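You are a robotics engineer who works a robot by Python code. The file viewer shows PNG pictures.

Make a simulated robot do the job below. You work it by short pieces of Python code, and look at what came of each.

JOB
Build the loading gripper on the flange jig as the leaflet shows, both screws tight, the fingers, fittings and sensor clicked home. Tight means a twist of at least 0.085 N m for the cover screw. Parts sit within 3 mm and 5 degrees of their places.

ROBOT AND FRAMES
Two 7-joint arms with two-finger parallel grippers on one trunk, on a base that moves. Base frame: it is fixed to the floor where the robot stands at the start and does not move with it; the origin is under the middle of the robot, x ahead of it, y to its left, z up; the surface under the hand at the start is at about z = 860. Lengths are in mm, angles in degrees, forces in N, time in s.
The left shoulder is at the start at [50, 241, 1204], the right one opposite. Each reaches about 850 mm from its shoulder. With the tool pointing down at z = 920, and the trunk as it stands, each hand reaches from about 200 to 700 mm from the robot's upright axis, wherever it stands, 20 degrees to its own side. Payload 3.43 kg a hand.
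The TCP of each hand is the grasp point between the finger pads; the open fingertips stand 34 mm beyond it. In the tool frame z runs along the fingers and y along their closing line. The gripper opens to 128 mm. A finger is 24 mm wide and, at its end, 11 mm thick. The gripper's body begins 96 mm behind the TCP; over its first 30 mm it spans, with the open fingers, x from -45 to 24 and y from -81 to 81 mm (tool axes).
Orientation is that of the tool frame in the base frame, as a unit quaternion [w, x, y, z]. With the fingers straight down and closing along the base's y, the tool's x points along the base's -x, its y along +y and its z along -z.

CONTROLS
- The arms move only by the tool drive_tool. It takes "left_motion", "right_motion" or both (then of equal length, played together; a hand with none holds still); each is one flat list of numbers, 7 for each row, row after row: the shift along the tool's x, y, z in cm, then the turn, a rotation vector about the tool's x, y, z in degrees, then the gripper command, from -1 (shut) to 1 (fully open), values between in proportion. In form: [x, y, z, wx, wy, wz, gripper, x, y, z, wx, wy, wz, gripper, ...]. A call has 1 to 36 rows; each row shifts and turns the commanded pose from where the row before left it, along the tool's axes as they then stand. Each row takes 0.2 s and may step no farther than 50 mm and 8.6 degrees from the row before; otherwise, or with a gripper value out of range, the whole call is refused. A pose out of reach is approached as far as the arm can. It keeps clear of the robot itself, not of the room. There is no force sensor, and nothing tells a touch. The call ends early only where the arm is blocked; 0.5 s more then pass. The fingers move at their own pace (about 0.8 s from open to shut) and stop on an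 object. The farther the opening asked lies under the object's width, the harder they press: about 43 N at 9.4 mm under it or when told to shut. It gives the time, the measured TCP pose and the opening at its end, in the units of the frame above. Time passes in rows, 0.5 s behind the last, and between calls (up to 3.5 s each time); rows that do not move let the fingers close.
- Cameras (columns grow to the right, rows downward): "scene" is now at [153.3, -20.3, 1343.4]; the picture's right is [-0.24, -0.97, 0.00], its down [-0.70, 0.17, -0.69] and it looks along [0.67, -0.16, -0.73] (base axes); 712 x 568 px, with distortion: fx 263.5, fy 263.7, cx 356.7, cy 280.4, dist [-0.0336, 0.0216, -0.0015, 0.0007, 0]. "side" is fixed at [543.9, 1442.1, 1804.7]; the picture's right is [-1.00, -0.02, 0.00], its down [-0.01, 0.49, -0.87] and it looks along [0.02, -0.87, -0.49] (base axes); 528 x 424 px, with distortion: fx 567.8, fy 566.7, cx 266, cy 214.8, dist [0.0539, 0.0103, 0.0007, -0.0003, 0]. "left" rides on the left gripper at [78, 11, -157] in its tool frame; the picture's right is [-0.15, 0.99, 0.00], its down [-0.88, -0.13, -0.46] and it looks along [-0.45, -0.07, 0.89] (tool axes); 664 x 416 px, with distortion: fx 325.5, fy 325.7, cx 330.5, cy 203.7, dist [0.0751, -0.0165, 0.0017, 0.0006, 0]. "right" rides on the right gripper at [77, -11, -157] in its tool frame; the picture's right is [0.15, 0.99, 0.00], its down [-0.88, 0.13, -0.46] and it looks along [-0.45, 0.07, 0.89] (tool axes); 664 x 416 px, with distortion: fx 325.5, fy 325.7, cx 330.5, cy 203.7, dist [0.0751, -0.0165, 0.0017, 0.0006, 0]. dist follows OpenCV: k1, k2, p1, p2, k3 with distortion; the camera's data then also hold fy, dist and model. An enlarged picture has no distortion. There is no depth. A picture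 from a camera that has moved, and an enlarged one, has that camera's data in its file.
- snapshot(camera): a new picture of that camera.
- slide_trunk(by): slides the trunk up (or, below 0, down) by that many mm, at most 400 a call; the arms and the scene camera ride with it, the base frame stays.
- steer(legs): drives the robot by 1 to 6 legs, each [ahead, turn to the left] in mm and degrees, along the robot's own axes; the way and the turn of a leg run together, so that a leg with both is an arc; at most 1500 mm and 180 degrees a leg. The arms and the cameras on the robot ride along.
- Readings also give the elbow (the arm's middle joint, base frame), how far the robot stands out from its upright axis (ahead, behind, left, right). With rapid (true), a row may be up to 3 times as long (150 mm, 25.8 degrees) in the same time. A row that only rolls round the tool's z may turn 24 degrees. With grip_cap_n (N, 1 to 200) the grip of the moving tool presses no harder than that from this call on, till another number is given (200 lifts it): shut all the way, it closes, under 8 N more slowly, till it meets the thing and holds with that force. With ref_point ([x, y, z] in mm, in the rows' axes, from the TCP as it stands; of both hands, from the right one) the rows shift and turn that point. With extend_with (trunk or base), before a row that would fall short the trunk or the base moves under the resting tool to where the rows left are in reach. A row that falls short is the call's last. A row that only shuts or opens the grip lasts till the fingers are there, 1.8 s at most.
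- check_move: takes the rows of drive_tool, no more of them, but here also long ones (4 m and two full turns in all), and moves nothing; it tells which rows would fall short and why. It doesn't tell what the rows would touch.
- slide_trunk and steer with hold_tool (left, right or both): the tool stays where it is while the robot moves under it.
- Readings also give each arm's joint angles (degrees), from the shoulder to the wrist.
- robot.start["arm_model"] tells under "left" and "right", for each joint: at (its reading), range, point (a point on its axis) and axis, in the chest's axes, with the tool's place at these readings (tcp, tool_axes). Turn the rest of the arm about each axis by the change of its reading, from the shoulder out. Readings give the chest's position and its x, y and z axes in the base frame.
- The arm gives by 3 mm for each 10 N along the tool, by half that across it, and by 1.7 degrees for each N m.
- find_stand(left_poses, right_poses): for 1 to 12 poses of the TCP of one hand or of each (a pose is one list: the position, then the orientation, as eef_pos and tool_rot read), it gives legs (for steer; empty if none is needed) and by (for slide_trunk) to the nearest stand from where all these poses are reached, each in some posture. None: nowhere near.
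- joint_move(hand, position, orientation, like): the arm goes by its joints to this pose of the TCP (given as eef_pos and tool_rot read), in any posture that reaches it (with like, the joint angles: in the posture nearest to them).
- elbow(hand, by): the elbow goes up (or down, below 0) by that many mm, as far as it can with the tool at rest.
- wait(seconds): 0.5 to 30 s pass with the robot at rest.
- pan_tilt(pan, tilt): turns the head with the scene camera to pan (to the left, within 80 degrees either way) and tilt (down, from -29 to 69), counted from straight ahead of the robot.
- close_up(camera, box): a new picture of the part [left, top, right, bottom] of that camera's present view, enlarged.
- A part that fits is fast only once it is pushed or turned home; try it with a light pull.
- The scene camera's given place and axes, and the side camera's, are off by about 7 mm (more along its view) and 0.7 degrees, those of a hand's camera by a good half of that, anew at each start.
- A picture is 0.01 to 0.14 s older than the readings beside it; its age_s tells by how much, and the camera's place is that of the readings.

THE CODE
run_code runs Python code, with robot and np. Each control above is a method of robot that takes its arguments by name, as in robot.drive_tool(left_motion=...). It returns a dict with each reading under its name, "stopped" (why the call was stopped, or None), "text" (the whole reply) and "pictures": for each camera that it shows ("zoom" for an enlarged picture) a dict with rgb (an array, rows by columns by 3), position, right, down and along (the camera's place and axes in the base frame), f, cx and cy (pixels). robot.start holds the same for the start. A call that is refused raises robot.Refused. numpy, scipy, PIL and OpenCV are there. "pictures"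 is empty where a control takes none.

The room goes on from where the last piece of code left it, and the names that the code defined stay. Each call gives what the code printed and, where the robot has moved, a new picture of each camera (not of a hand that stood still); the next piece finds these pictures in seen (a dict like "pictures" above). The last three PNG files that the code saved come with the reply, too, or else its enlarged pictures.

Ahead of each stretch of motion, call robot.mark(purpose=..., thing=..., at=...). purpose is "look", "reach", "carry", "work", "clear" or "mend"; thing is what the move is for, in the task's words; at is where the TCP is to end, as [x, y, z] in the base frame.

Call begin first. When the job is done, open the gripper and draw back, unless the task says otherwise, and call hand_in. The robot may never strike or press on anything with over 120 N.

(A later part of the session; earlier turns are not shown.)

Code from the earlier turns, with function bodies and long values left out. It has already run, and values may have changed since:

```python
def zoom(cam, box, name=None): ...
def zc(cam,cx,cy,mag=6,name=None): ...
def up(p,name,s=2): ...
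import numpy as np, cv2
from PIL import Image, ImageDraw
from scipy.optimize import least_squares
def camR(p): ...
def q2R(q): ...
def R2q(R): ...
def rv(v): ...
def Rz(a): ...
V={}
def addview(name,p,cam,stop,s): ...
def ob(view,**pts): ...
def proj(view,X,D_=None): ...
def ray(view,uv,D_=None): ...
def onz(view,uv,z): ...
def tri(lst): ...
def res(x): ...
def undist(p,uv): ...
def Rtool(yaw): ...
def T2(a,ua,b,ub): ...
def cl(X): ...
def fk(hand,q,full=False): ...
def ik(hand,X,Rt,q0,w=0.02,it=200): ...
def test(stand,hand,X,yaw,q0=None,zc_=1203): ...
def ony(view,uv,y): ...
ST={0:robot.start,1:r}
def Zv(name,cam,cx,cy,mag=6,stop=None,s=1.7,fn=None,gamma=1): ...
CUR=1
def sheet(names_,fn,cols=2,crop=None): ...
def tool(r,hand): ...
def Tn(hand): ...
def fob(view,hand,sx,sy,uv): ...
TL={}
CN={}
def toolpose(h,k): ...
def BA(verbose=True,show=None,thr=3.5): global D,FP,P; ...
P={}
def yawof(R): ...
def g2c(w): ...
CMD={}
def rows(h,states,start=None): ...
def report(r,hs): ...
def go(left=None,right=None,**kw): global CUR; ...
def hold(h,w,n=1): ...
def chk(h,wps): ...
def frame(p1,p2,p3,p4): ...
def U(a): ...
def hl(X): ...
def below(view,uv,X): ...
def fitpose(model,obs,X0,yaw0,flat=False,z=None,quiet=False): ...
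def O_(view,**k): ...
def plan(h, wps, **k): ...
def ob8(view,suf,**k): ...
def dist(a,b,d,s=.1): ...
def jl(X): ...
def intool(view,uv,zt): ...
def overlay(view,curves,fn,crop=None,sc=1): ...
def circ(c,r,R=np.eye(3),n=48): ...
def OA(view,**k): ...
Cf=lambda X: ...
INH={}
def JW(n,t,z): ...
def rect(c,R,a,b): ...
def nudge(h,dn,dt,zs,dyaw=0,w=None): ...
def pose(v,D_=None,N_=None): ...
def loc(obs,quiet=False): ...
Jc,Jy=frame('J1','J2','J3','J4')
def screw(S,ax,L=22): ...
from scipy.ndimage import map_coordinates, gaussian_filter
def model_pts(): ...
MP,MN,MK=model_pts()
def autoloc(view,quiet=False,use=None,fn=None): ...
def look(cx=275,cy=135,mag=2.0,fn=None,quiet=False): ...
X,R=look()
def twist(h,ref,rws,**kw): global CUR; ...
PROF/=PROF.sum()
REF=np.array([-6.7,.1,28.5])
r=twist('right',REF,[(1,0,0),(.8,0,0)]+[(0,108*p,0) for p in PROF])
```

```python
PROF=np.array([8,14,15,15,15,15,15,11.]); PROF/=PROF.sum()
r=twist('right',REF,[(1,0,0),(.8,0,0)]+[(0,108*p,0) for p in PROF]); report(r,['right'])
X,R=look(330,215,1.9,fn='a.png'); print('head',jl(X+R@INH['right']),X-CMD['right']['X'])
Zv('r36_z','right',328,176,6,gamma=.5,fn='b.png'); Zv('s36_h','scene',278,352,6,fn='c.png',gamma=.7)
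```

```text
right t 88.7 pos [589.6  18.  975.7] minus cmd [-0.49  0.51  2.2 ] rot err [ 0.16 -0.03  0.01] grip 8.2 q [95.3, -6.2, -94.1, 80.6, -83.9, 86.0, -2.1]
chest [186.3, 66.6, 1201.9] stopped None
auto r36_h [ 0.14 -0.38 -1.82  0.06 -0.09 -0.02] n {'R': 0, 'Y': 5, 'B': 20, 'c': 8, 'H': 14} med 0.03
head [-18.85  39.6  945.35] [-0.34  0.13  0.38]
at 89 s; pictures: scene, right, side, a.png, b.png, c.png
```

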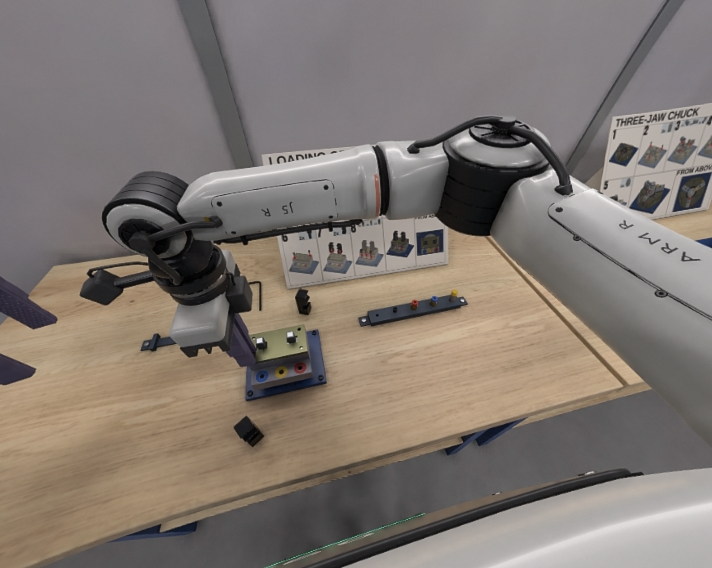

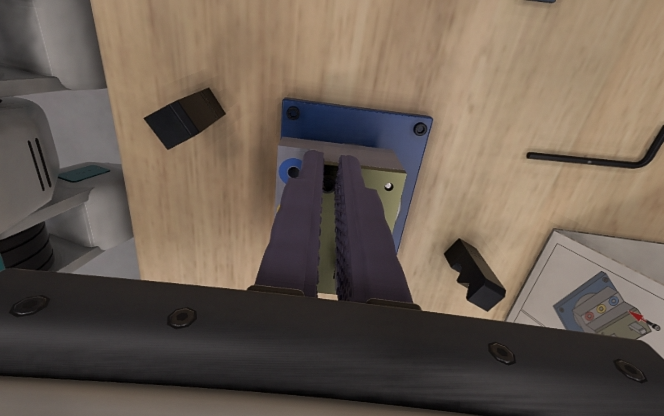

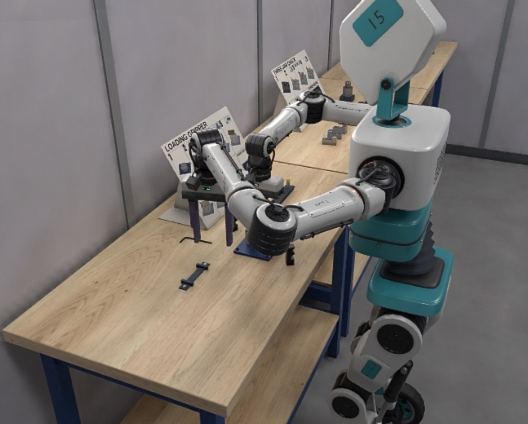

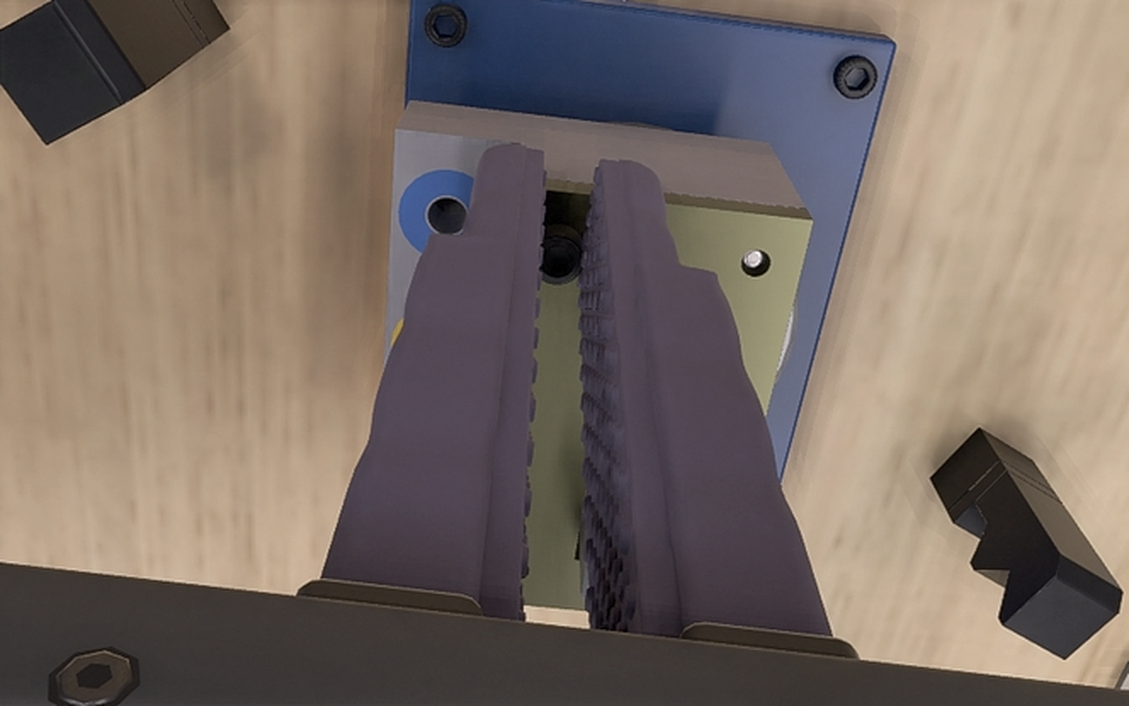

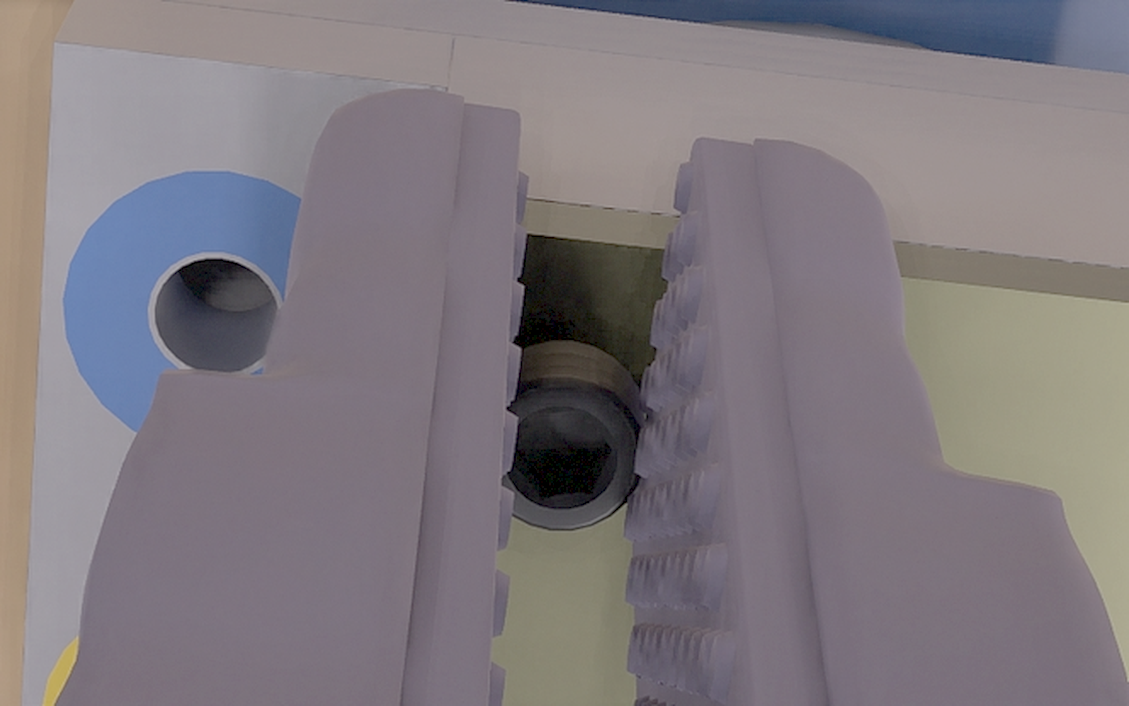

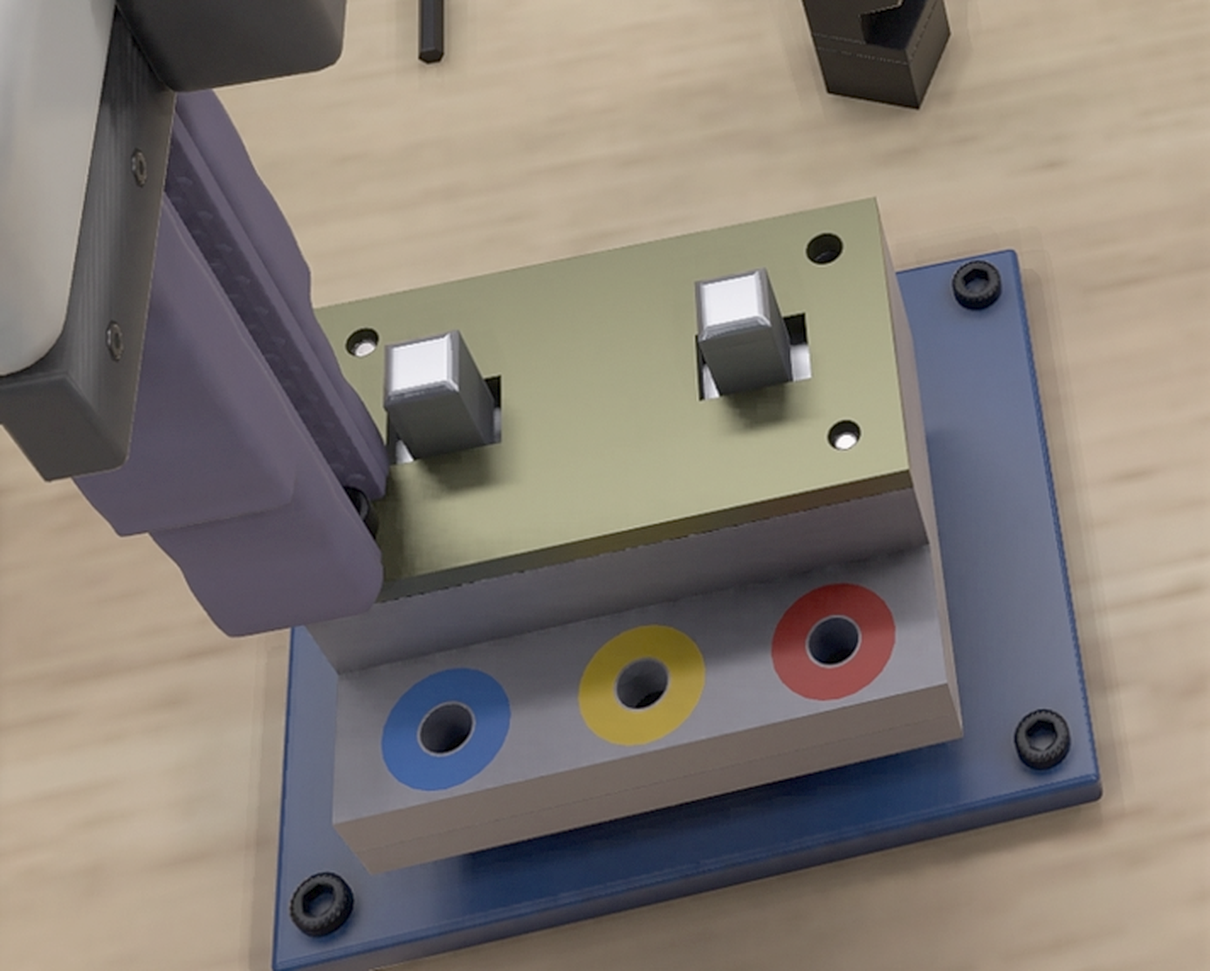

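```python
def back(a=108,w=15): return [(0,0,w)]+[(0,-a*p,w) for p in PROF[::-1]]+[(0,0,0)]
def stroke(a=108): return [(0,a*p,0) for p in PROF]
LOG=[]
def snap(hole,cx=275,cy=135,zc_=(328,176)):
    X,R=look(cx,cy,quiet=True); n='r%d_z'%CUR; Zv(n,'right',*zc_,6,gamma=.5); LOG.append(n)
    print(CUR,'t',ST[CUR]['time_s'],'grip',ST[CUR]['right_grip_width'],'tips z %.2f'%(X[2]-34),'hole in tool',(R.T@(hole-X))[:2],'yaw %.1f'%yawof(R))
def headsheet(ns,hole,fn,z=944.5):
    ims=[]
    for n in ns:
        v=V[n]; k=28; g=np.arange(-150,150)/k; A,B=np.meshgrid(g,g)
        W=np.array([hole[0],hole[1],z])+A[...,None]*U(Jy-90)+B[...,None]*U(Jy+180); u=(proj(n,W)+.5)/v['s']-.5
        im=cv2.remap(v['p']['rgb'],u[...,0].astype('f4'),u[...,1].astype('f4'),cv2.INTER_CUBIC); im=(np.clip(im/200.,0,1)**.5*255).astype('u1').copy()
        cv2.drawMarker(im,(150,150),(255,0,0),cv2.MARKER_CROSS,14,1); cv2.circle(im,(150,150),int(2.9*k),(0,255,0),1); cv2.putText(im,n,(4,16),0,.55,(255,255,0),1); ims.append(im)
    while len(ims)%4: ims.append(np.zeros_like(ims[0]))
    Image.fromarray(np.vstack([np.hstack(ims[i:i+4]) for i in range(0,len(ims),4)])).save(fn)
H1_=P['Kn3']
r=twist('right',REF,back()); snap(H1_)
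r=twist('right',REF,stroke()+back()); snap(H1_)
r=twist('right',REF,stroke()+back()); snap(H1_)
headsheet(['r35_z']+LOG,H1_,'a.png',945.7)
Zv('s39_h','scene',278,352,6,fn='c.png',gamma=.7)
```

```text
37 t 92.0 grip 8.4 tips z 939.78 hole in tool [-5.33 -0.12] yaw -5.9
38 t 96.9 grip 8.5 tips z 939.36 hole in tool [-5.87 -0.11] yaw -6.1
39 t 101.8 grip 8.6 tips z 939.37 hole in tool [-6.15 -0.1 ] yaw -6.0
at 102 s; pictures: scene, right, side, a.png, c.png
```

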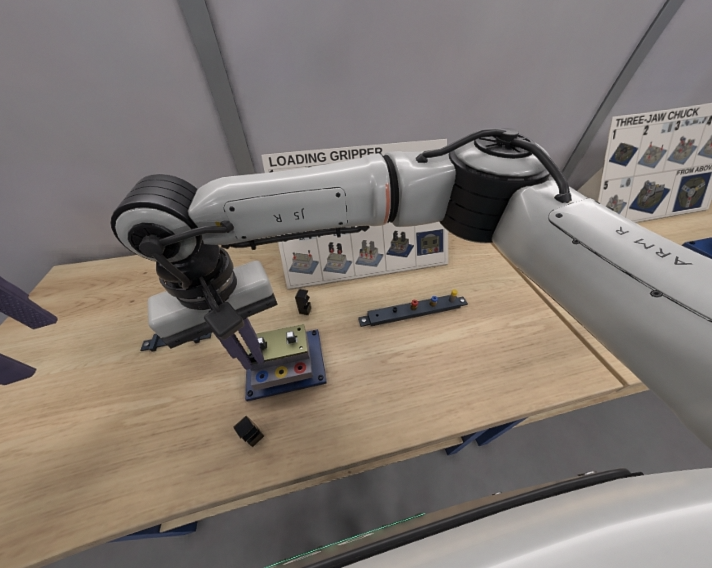

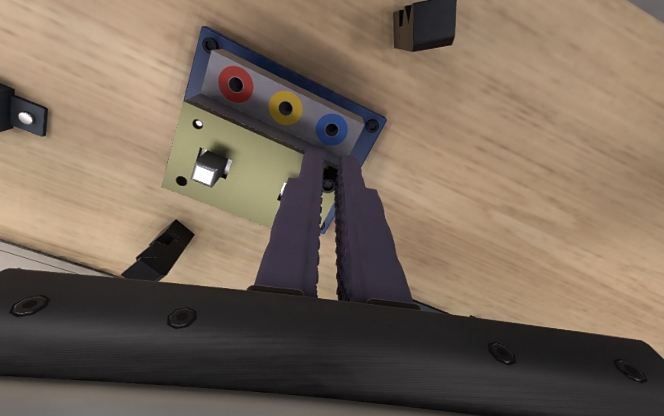

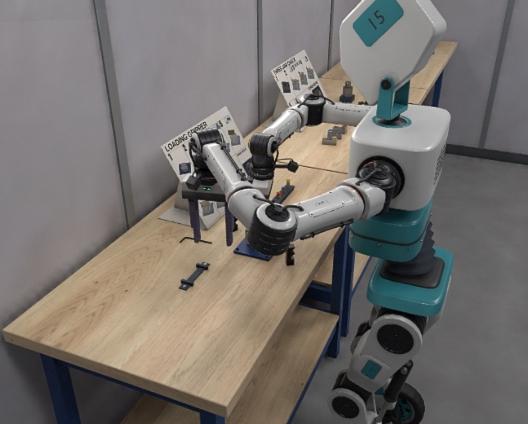

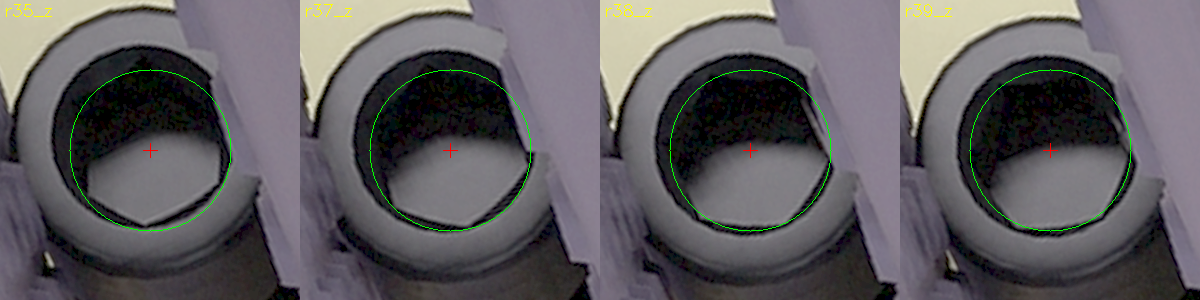

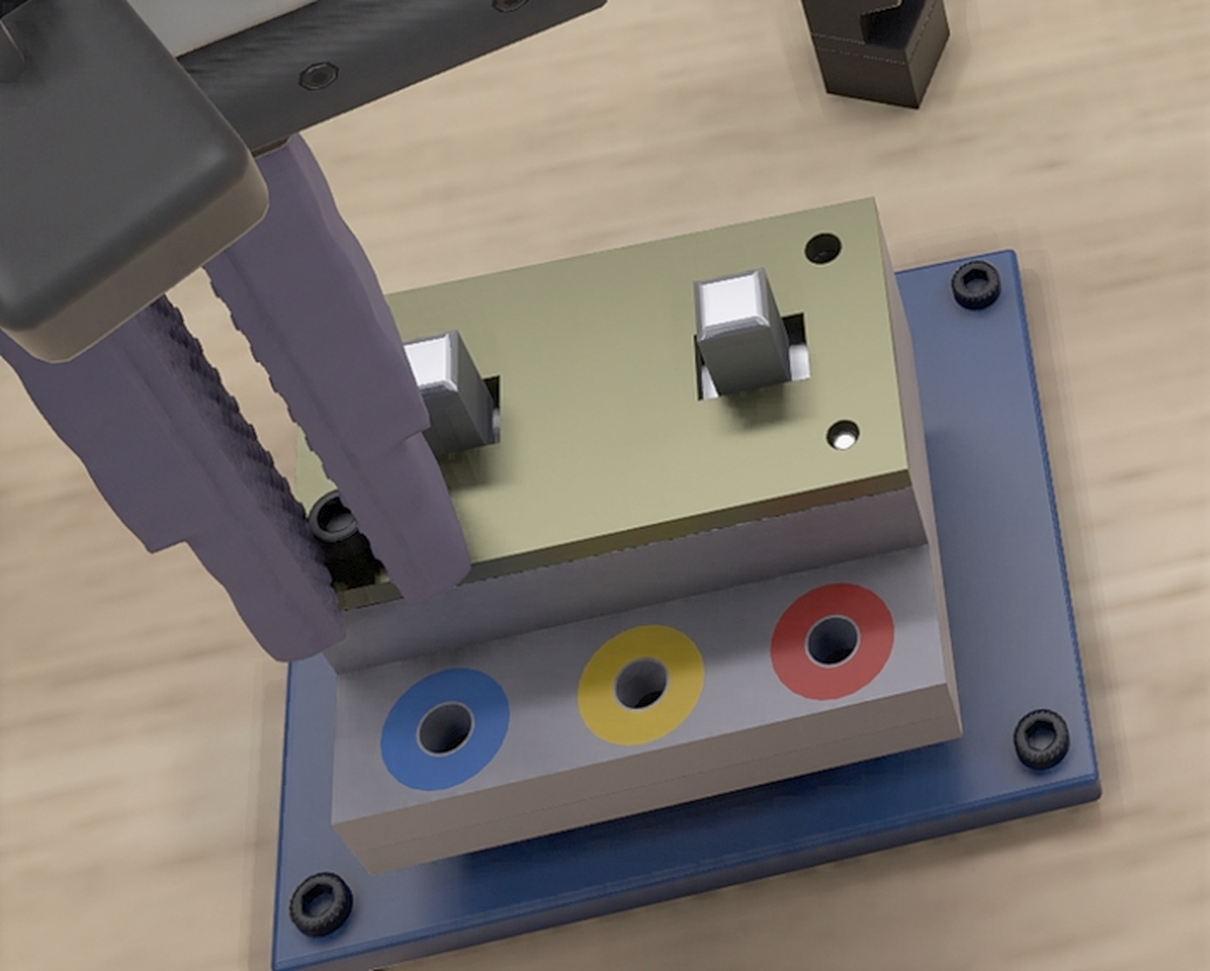

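```python
def hexang(n,hole,z):
    v=V[n]; k=28; g=np.arange(-150,150)/k; A,B=np.meshgrid(g,g)
    W=np.array([hole[0],hole[1],z])+A[...,None]*U(Jy-90)+B[...,None]*U(Jy+180); u=(proj(n,W)+.5)/v['s']-.5
    im=cv2.remap(v['p']['rgb'],u[...,0].astype('f4'),u[...,1].astype('f4'),cv2.INTER_CUBIC).astype(float).mean(2)
    im=gaussian_filter(np.minimum(im,110),1.5); gy,gx=np.gradient(im)
    best=None
    # head centre: dark ring of radius ~3.1 mm inside the bright rim
    th=np.radians(np.arange(0,360,6))
    for cx in np.arange(125,176,1.5):
        for cy in np.arange(120,185,1.5):
            sc=(map_coordinates(im,[cy+3.55*k*np.sin(th),cx+3.55*k*np.cos(th)],order=1)-map_coordinates(im,[cy+3.05*k*np.sin(th),cx+3.05*k*np.cos(th)],order=1)).clip(-25,25).sum()
            if best is None or sc>best[0]: best=(sc,cx,cy)
    _,cx,cy=best; yy,xx=np.mgrid[:300,:300]; rr=np.hypot(xx-cx,yy-cy)/k
    rad=(gx*(xx-cx)+gy*(yy-cy))/(rr*k+1e-6); m=(rr>2.1)&(rr<3.0)&(rad<0)&(yy>cy+10)
    w=(gx**2+gy**2)*m; zc=(w*np.exp(6j*np.arctan2(gy,gx))).sum()
    return np.degrees(np.angle(zc))/6%60,abs(zc)/w.sum(),(cx,cy)
for n in ['r35_z']+LOG: print(n,hexang(n,H1_,945.7))
prev=hexang(LOG[-1],H1_,945.7)[0]
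for i in range(5):
    r=twist('right',REF,stroke()+back()); snap(H1_)
    a,q,c_=hexang(LOG[-1],H1_,945.0); d=(a-prev)%60; prev=a; print('   turn mod 60: %.1f'%d,round(q,2),c_)
    if r['stopped'] or abs(d-48)>7: break
headsheet(LOG[-8:],H1_,'a.png',945.0)
```

```text
r35_z (np.float64(59.775914727713634), np.float64(0.7211254874555676), (np.float64(144.5), np.float64(139.5)))
r37_z (np.float64(45.187504612804105), np.float64(0.6712135530654539), (np.float64(146.0), np.float64(144.0)))
r38_z (np.float64(34.57964476032828), np.float64(0.6396906491813442), (np.float64(149.0), np.float64(147.0)))
r39_z (np.float64(23.55859308975137), np.float64(0.682466611292851), (np.float64(144.5), np.float64(150.0)))
40 t 106.7 grip 8.7 tips z 939.57 hole in tool [-7.67 -0.13] yaw -6.0
   turn mod 60: 48.9 0.7 (np.float64(141.5), np.float64(145.5))
41 t 111.6 grip 8.5 tips z 938.81 hole in tool [-7.04 -0.14] yaw -5.8
   turn mod 60: 44.4 0.68 (np.float64(149.0), np.float64(148.5))
42 t 116.5 grip 8.2 tips z 939.12 hole in tool [-7.15 -0.12] yaw -6.3
   turn mod 60: 46.9 0.64 (np.float64(150.5), np.float64(153.0))
43 t 121.4 grip 8.6 tips z 938.98 hole in tool [-6.94 -0.12] yaw -6.0
   turn mod 60: 49.1 0.64 (np.float64(152.0), np.float64(156.0))
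44 t 126.3 grip 8.7 tips z 939.32 hole in tool [-6.06 -0.1 ] yaw -6.1
   turn mod 60: 50.1 0.63 (np.float64(150.5), np.float64(160.5))
at 126 s; pictures: scene, side, a.png
```

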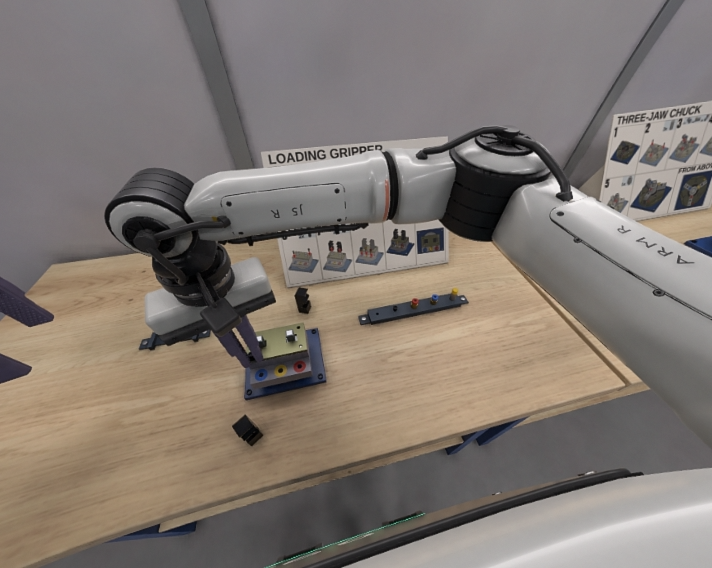

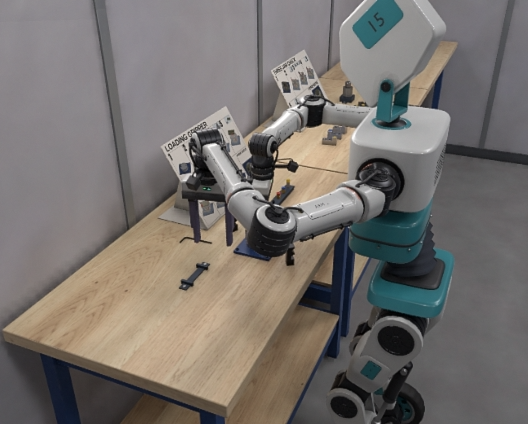

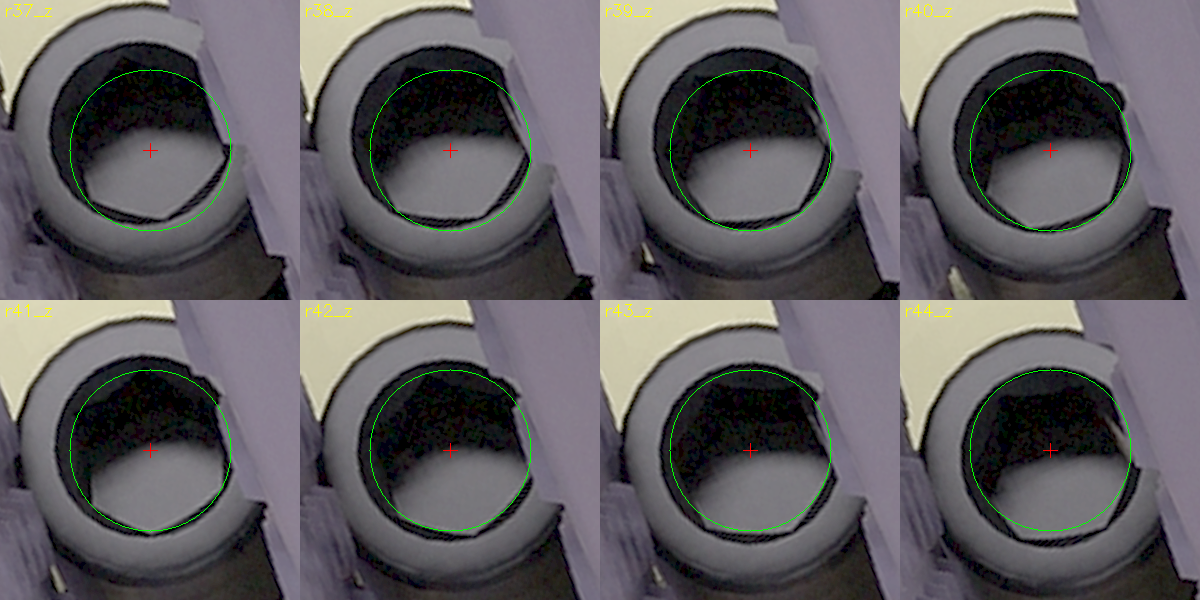

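```python
for i in range(6):
    r=twist('right',REF,stroke()+back()); snap(H1_)
    a,q,c_=hexang(LOG[-1],H1_,943.5); d=(a-prev)%60; prev=a; print('   turn mod 60: %.1f'%d,round(q,2),c_)
    if r['stopped'] or abs(d-48)>6: break
headsheet(LOG[-8:],H1_,'a.png',943.0)
```

```text
45 t 131.0 grip 8.8 tips z 938.75 hole in tool [-5.93 -0.12] yaw -5.9
   turn mod 60: 47.1 0.68 (np.float64(141.5), np.float64(147.0))
46 t 135.7 grip 8.3 tips z 939.59 hole in tool [-6.75 -0.15] yaw -5.9
   turn mod 60: 47.1 0.72 (np.float64(149.0), np.float64(148.5))
47 t 140.6 grip 7.5 tips z 939.75 hole in tool [-7.16 -0.15] yaw -6.0
   turn mod 60: 46.3 0.71 (np.float64(144.5), np.float64(151.5))
48 t 145.3 grip 7.7 tips z 939.59 hole in tool [-6.11 -0.13] yaw -6.1
   turn mod 60: 57.8 0.67 (np.float64(149.0), np.float64(157.5))
at 145 s; pictures: scene, side, a.png
```

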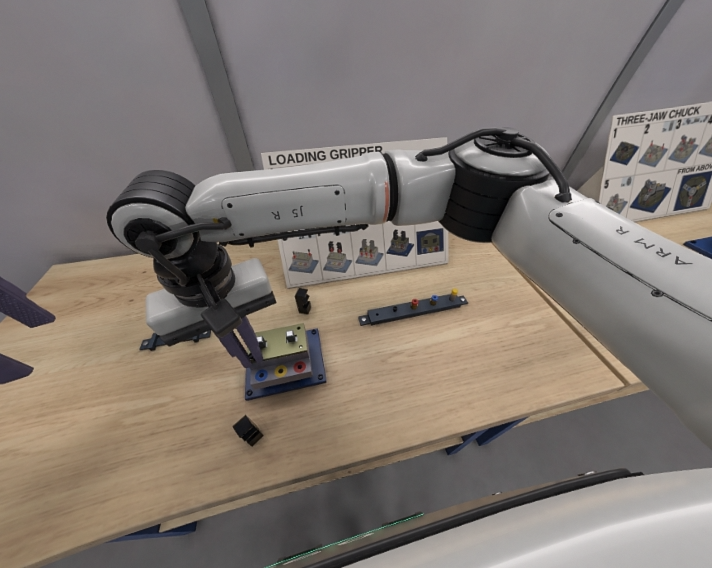

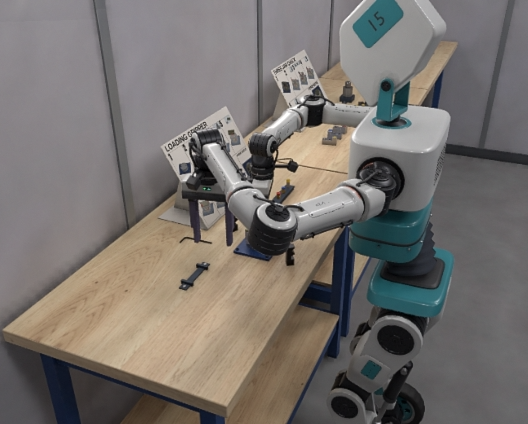

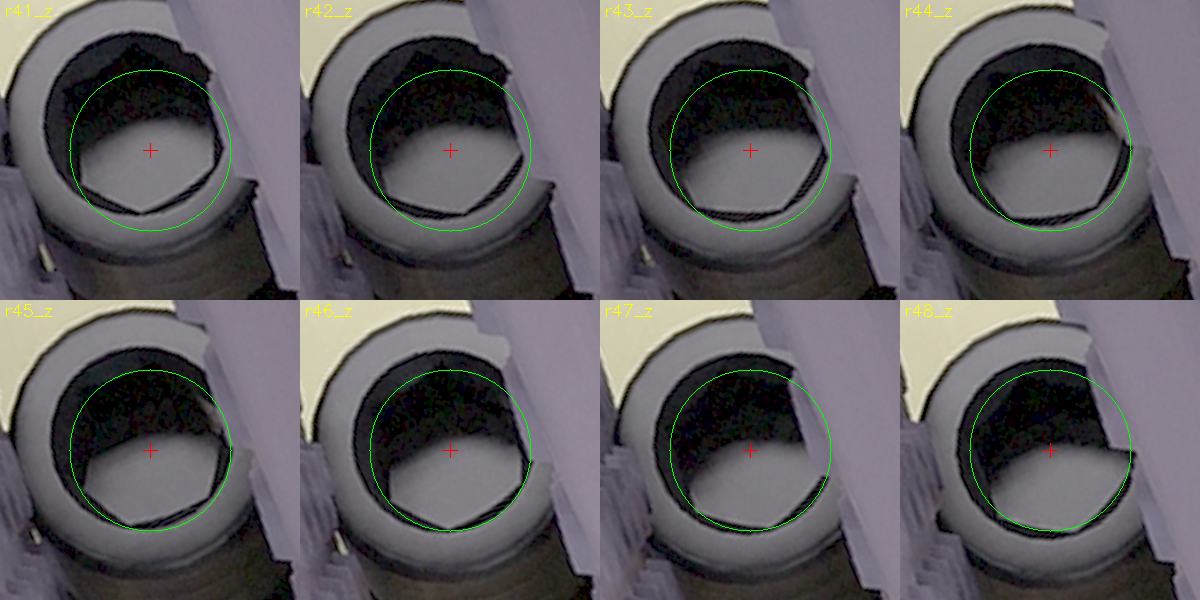

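```python
r=twist('right',REF,[(0,0,15),(1.7,0,15),(0,0,0)]); snap(H1_); a0=hexang(LOG[-1],H1_,943.0); print(a0)
r=twist('right',REF,[(0,a,0) for a in (5,8,8,8,7,4)]); report(r,['right']); snap(H1_,290,135); a1=hexang(LOG[-1],H1_,943.0); print(a1)
headsheet(LOG[-4:],H1_,'a.png',943.0)
```

```text
49 t 146.7 grip 8.0 tips z 938.69 hole in tool [-6.17 -0.12] yaw -6.1
(np.float64(41.72836938608813), np.float64(0.676932775657055), (np.float64(150.5), np.float64(150.0)))
right t 148.3 pos [582.8  16.3 973.8] minus cmd [0.07 0.22 2.  ] rot err [-0.04 -0.11 -0.26] grip 8.0 q [93.4, -5.4, -91.6, 82.8, -86.6, 88.5, -68.2]
chest [185.2, 64.7, 1198.4] stopped None
50 t 148.3 grip 8.0 tips z 939.53 hole in tool [-6.57 -0.1 ] yaw -46.3
(np.float64(21.443847416190764), np.float64(0.6584924026358634), (np.float64(146.0), np.float64(151.5)))
at 148 s; pictures: scene, right, side, a.png
```

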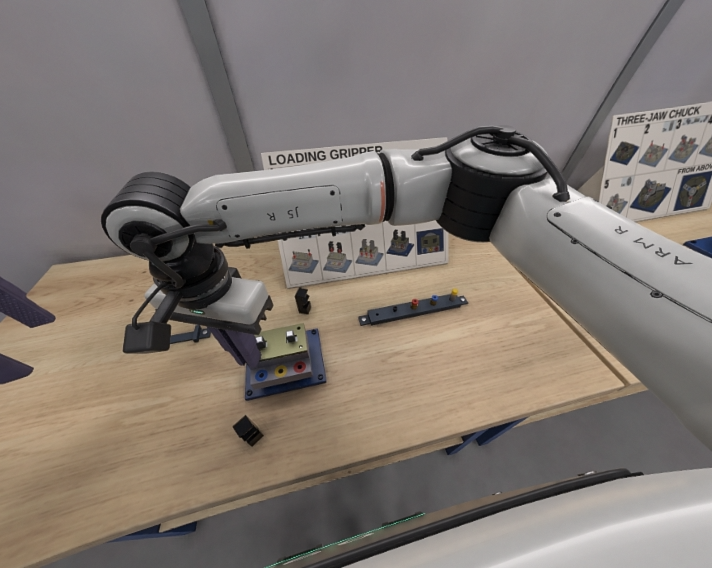

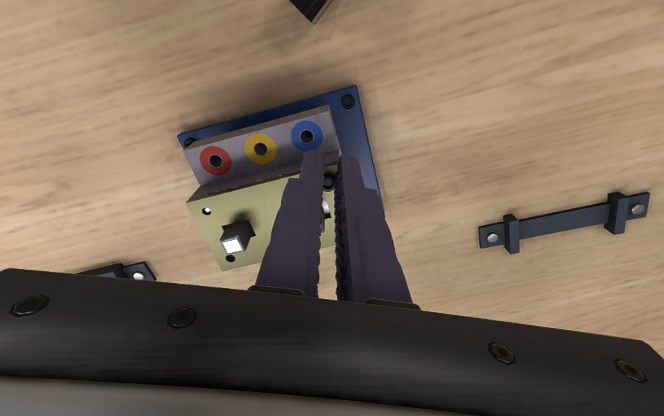

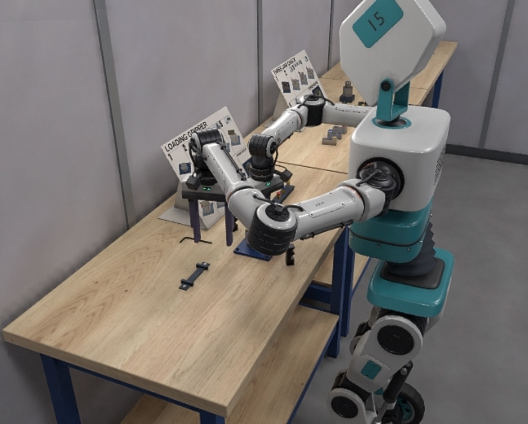

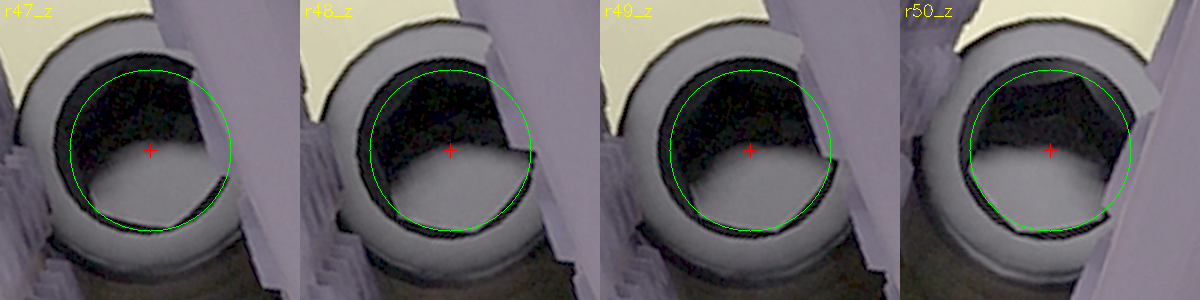

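```python
r=twist('right',REF,[(0,a,0) for a in (6,11,13,13,12,9,4)]); report(r,['right']); snap(H1_,330,170); print(hexang(LOG[-1],H1_,943.0))
r=twist('right',REF,back()); snap(H1_); a2=hexang(LOG[-1],H1_,943.0); print(a2,(a2[0]-a0[0])%60)
headsheet(LOG[-4:],H1_,'a.png',943.0)
```

```text
right t 150.0 pos [589.9  17.5 972.6] minus cmd [-0.19  0.01  0.8 ] rot err [ 0.19  0.12 -0.08] grip 8.0 q [94.3, -6.1, -92.7, 80.6, -85.1, 87.4, -1.9]
chest [185.2, 65.1, 1198.4] stopped None
51 t 150.0 grip 8.0 tips z 938.63 hole in tool [-6.16  0.18] yaw -114.2
(np.float64(22.105689392416114), np.float64(0.6835304236135366), (np.float64(150.5), np.float64(157.5)))
52 t 153.6 grip 8.5 tips z 937.13 hole in tool [-6.05 -0.11] yaw -6.2
(np.float64(31.34391539658175), np.float64(0.6582324221893141), (np.float64(147.5), np.float64(154.5))) 49.61554601049362
at 154 s; pictures: scene, right, side, a.png
```

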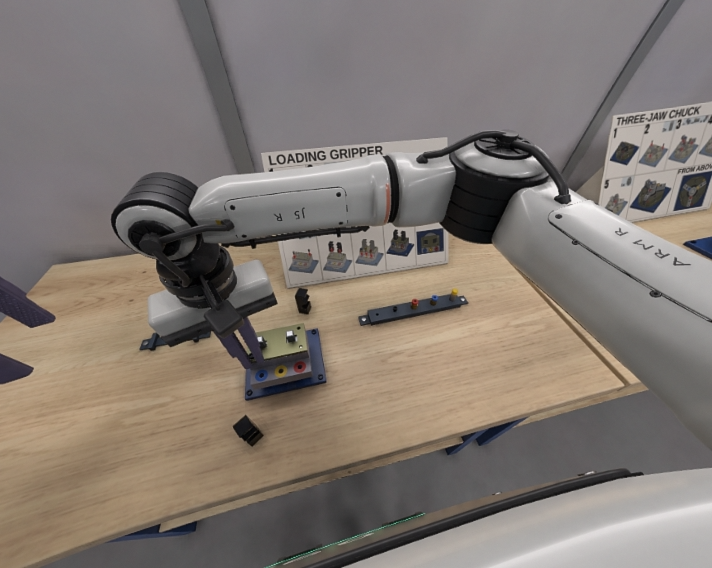

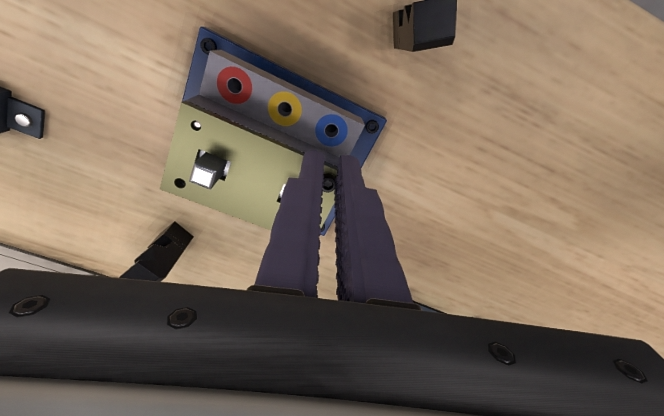

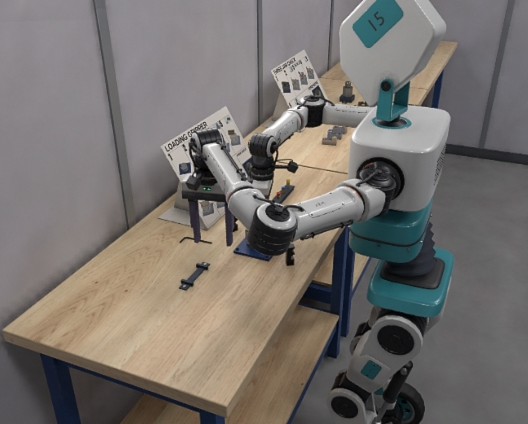

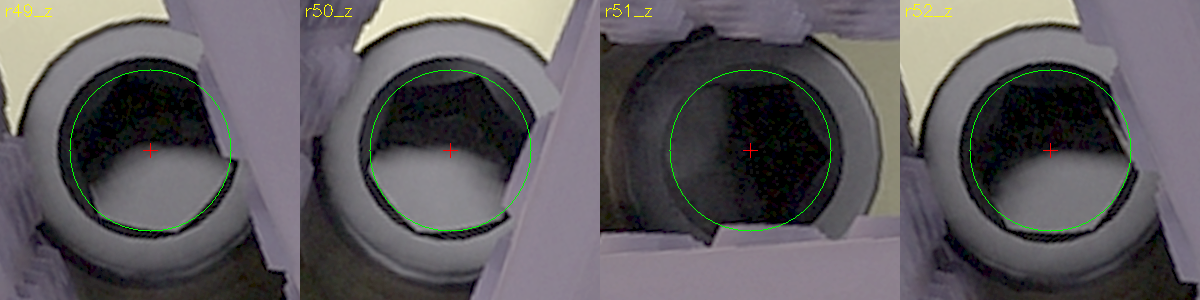

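```python
prev=a2[0]
for i in range(4):
    b=back()
    if i==0: b=b[:1]+[(-.7,0,15)]+b[1:]
    r=twist('right',REF,stroke()+b); snap(H1_)
    a,q,c_=hexang(LOG[-1],H1_,942.5); d=(a-prev)%60; prev=a; print('   turn mod 60: %.1f'%d,round(q,2),c_)
    if r['stopped'] or abs(d-48)>6: break
headsheet(LOG[-4:],H1_,'a.png',942.5)
Zv('s_t','scene',258,360,6,gamma=.55); V['s_t']['im'].crop((380,300,780,620)).resize((1200,960),Image.LANCZOS).save('b.png')
```

```text
53 t 158.5 grip 8.5 tips z 939.27 hole in tool [-6.46 -0.08] yaw -5.6
   turn mod 60: 34.5 0.7 (np.float64(147.5), np.float64(150.0))
at 159 s; pictures: scene, side, a.png, b.png
```

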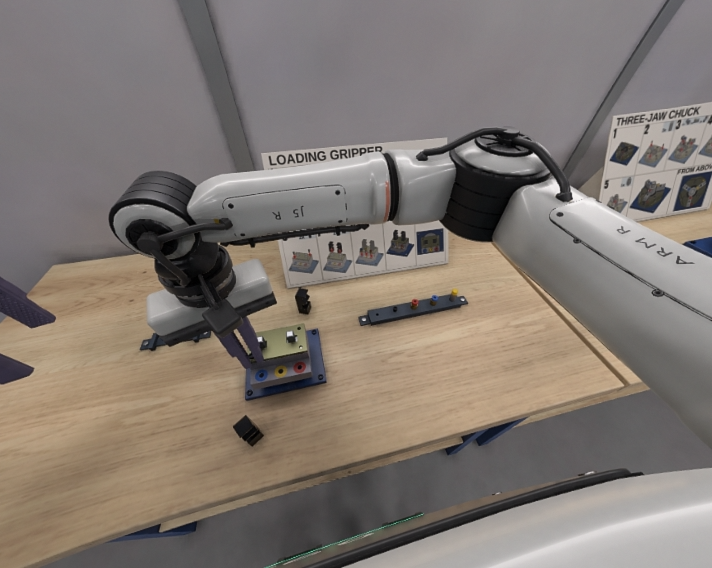

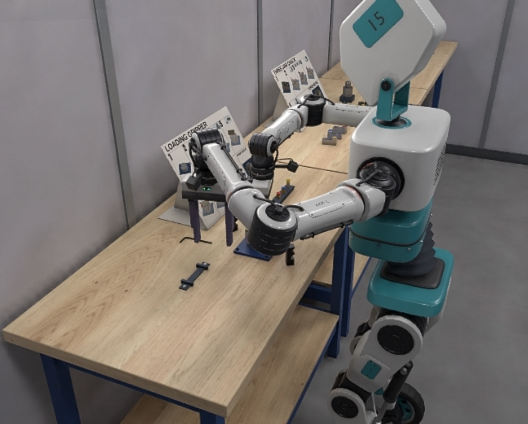

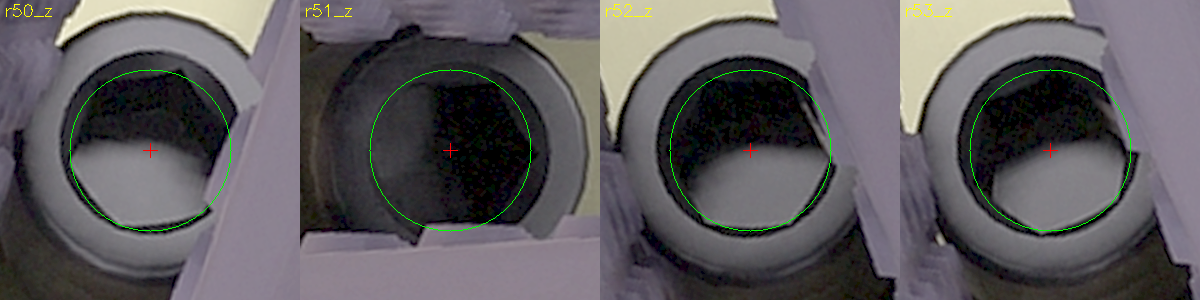

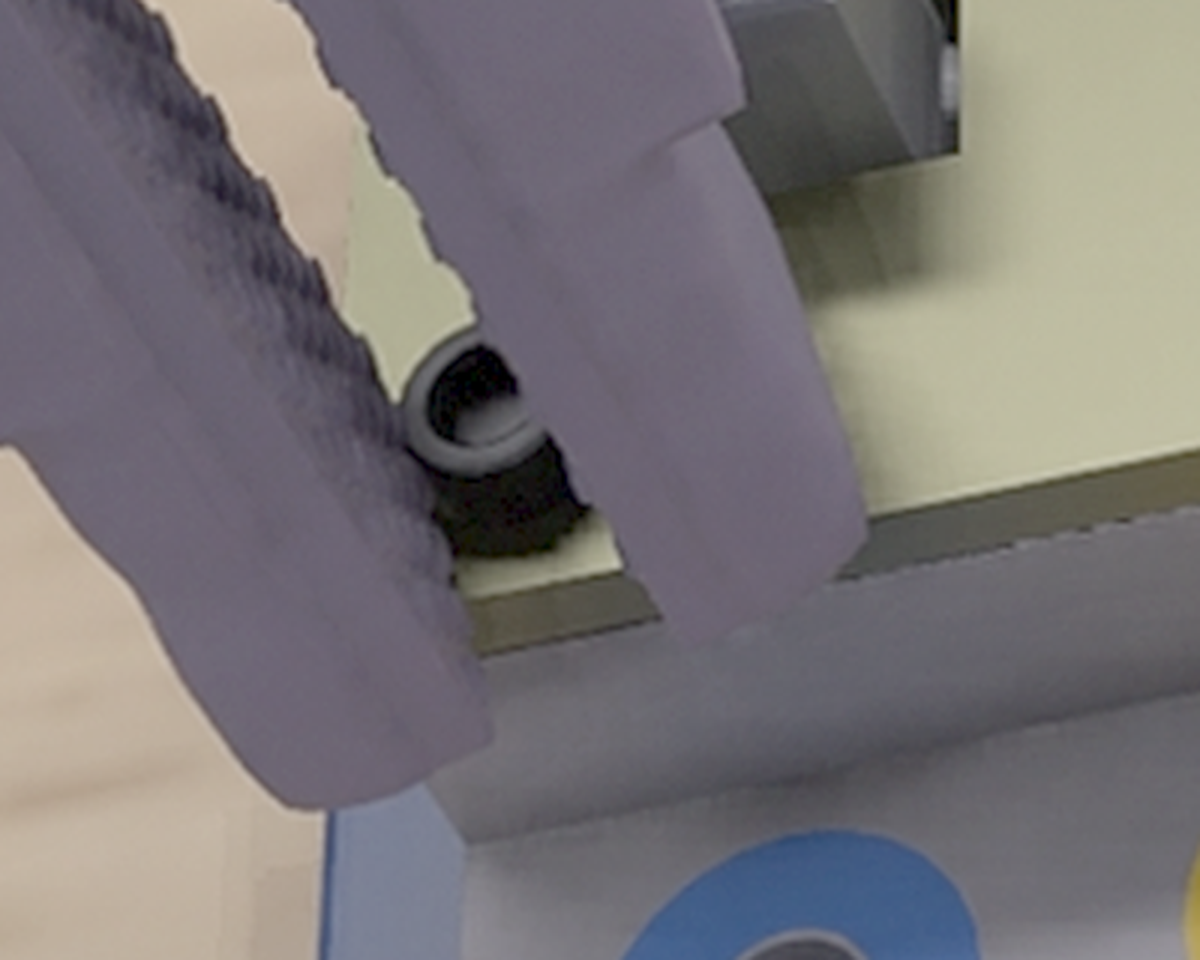

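```python
r=twist('right',REF,[(0,a,0) for a in (4,7,8,7,4)]); report(r,['right']); snap(H1_,290,135); a1=hexang(LOG[-1],H1_,942.5); print(a1,(a1[0]-prev)%60)
X,R=toolpose('right',CUR); print('yaw lag',yawof(R)-CMD['right']['yaw'])
headsheet(LOG[-4:],H1_,'a.png',942.5)
```

```text
right t 159.8 pos [583.   16.1 972.8] minus cmd [1.03 0.91 0.3 ] rot err [ 0.04 -0.25  0.36] grip 7.6 q [93.5, -5.2, -91.7, 83.0, -86.4, 88.2, -78.7]
chest [183.8, 66.1, 1198.9] stopped None
54 t 159.8 grip 7.6 tips z 939.30 hole in tool [-6.74 -0.26] yaw -35.3
(np.float64(10.121556133199789), np.float64(0.6407083441452679), (np.float64(141.5), np.float64(153.0))) 4.321622618797761
yaw lag 0.7322295760168558
at 160 s; pictures: scene, right, side, a.png
```

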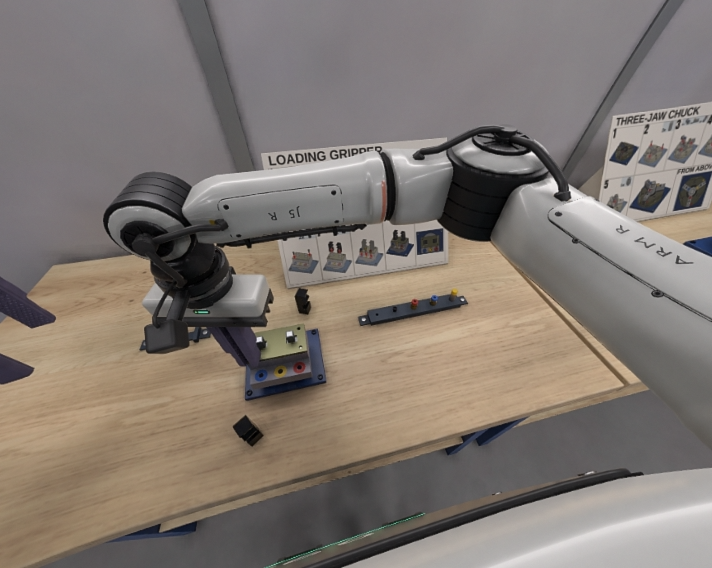

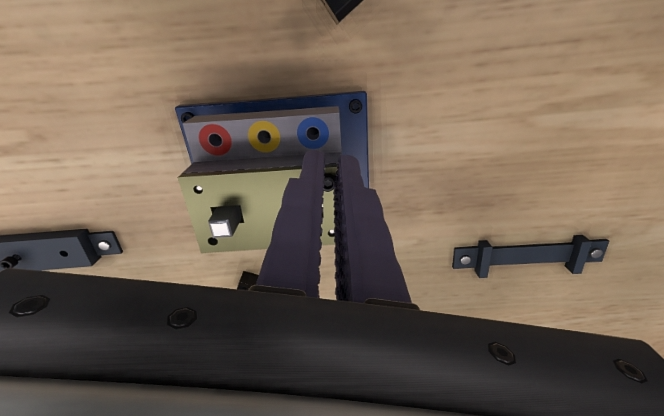

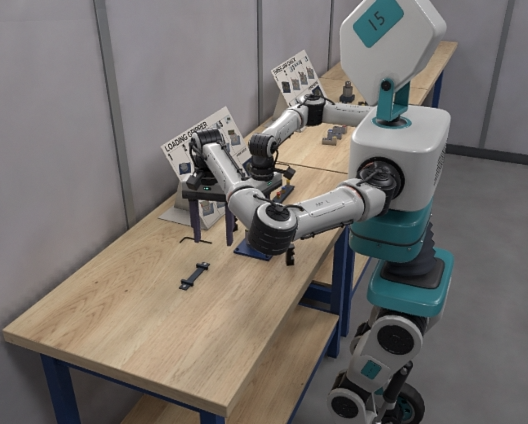

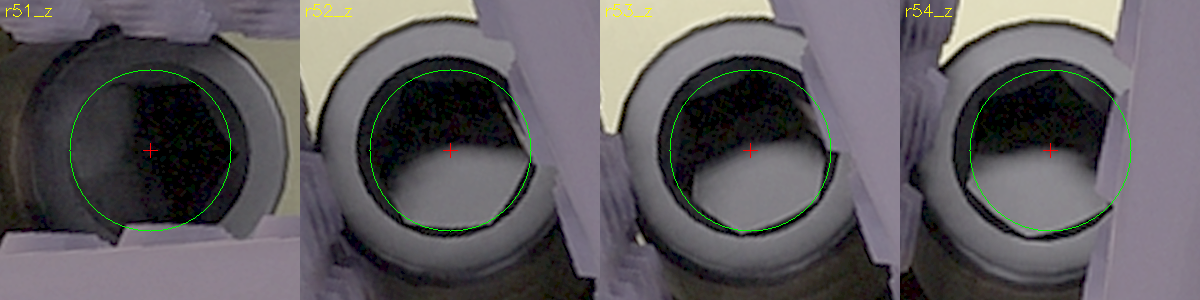

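```python
robot.mark(purpose="clear", thing="first screw", at=[float(x) for x in CMD['right']['X']])
r=go(right=hold('right',16)); snap(H1_,290,135); print(hexang(LOG[-1],H1_,942.5)); X,R=toolpose('right',CUR); print('yaw lag',yawof(R)-CMD['right']['yaw'])
ys=-6; TS=P['S2']-Rtool(ys)@np.array([6.6,0,27.3]); c=CMD['right']['X']
robot.mark(purpose="reach", thing="second screw", at=[float(x) for x in TS])
sr=plan('right',[(c[0],c[1],1012,CMD['right']['yaw'],16,22),(c[0]-8,c[1]-110,1010,-22,16),(TS[0],TS[1],965,ys,24),(*TS,ys,24,11)],blend=18,acc=10,vend=2); print(len(sr))
r=go(right=sr)
Zv('r56_s','right',315,160,4,fn='a.png',gamma=.6); Zv('s56_h','scene',278,352,6,fn='b.png',gamma=.8)
```

```text
right t 160.6 pos [582.8  16.6 971. ] minus cmd [ 0.83  1.41 -1.5 ] rot err [ 0.04 -0.25  0.25] grip 15.5 q [93.3, -5.1, -91.9, 83.2, -86.6, 88.0, -78.5]
chest [184.2, 66.1, 1198.8] stopped None
55 t 160.6 grip 15.5 tips z 937.38 hole in tool [-6.53 -0.17] yaw -35.4
(np.float64(10.235762163959068), np.float64(0.7078559953025038), (np.float64(141.5), np.float64(150.0)))
yaw lag 0.5717382086982354
16
right t 164.1 pos [ 558.1 -278.6  911.6] minus cmd [-0.56  0.79  0.48] rot err [ 0.01  0.23 -0.19] grip 23.4 q [86.4, 38.4, -94.3, 96.7, -93.5, 84.0, -137.8]
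chest [184.3, 66.2, 1198.8] stopped None
at 164 s; pictures: scene, right, side, a.png, b.png
```

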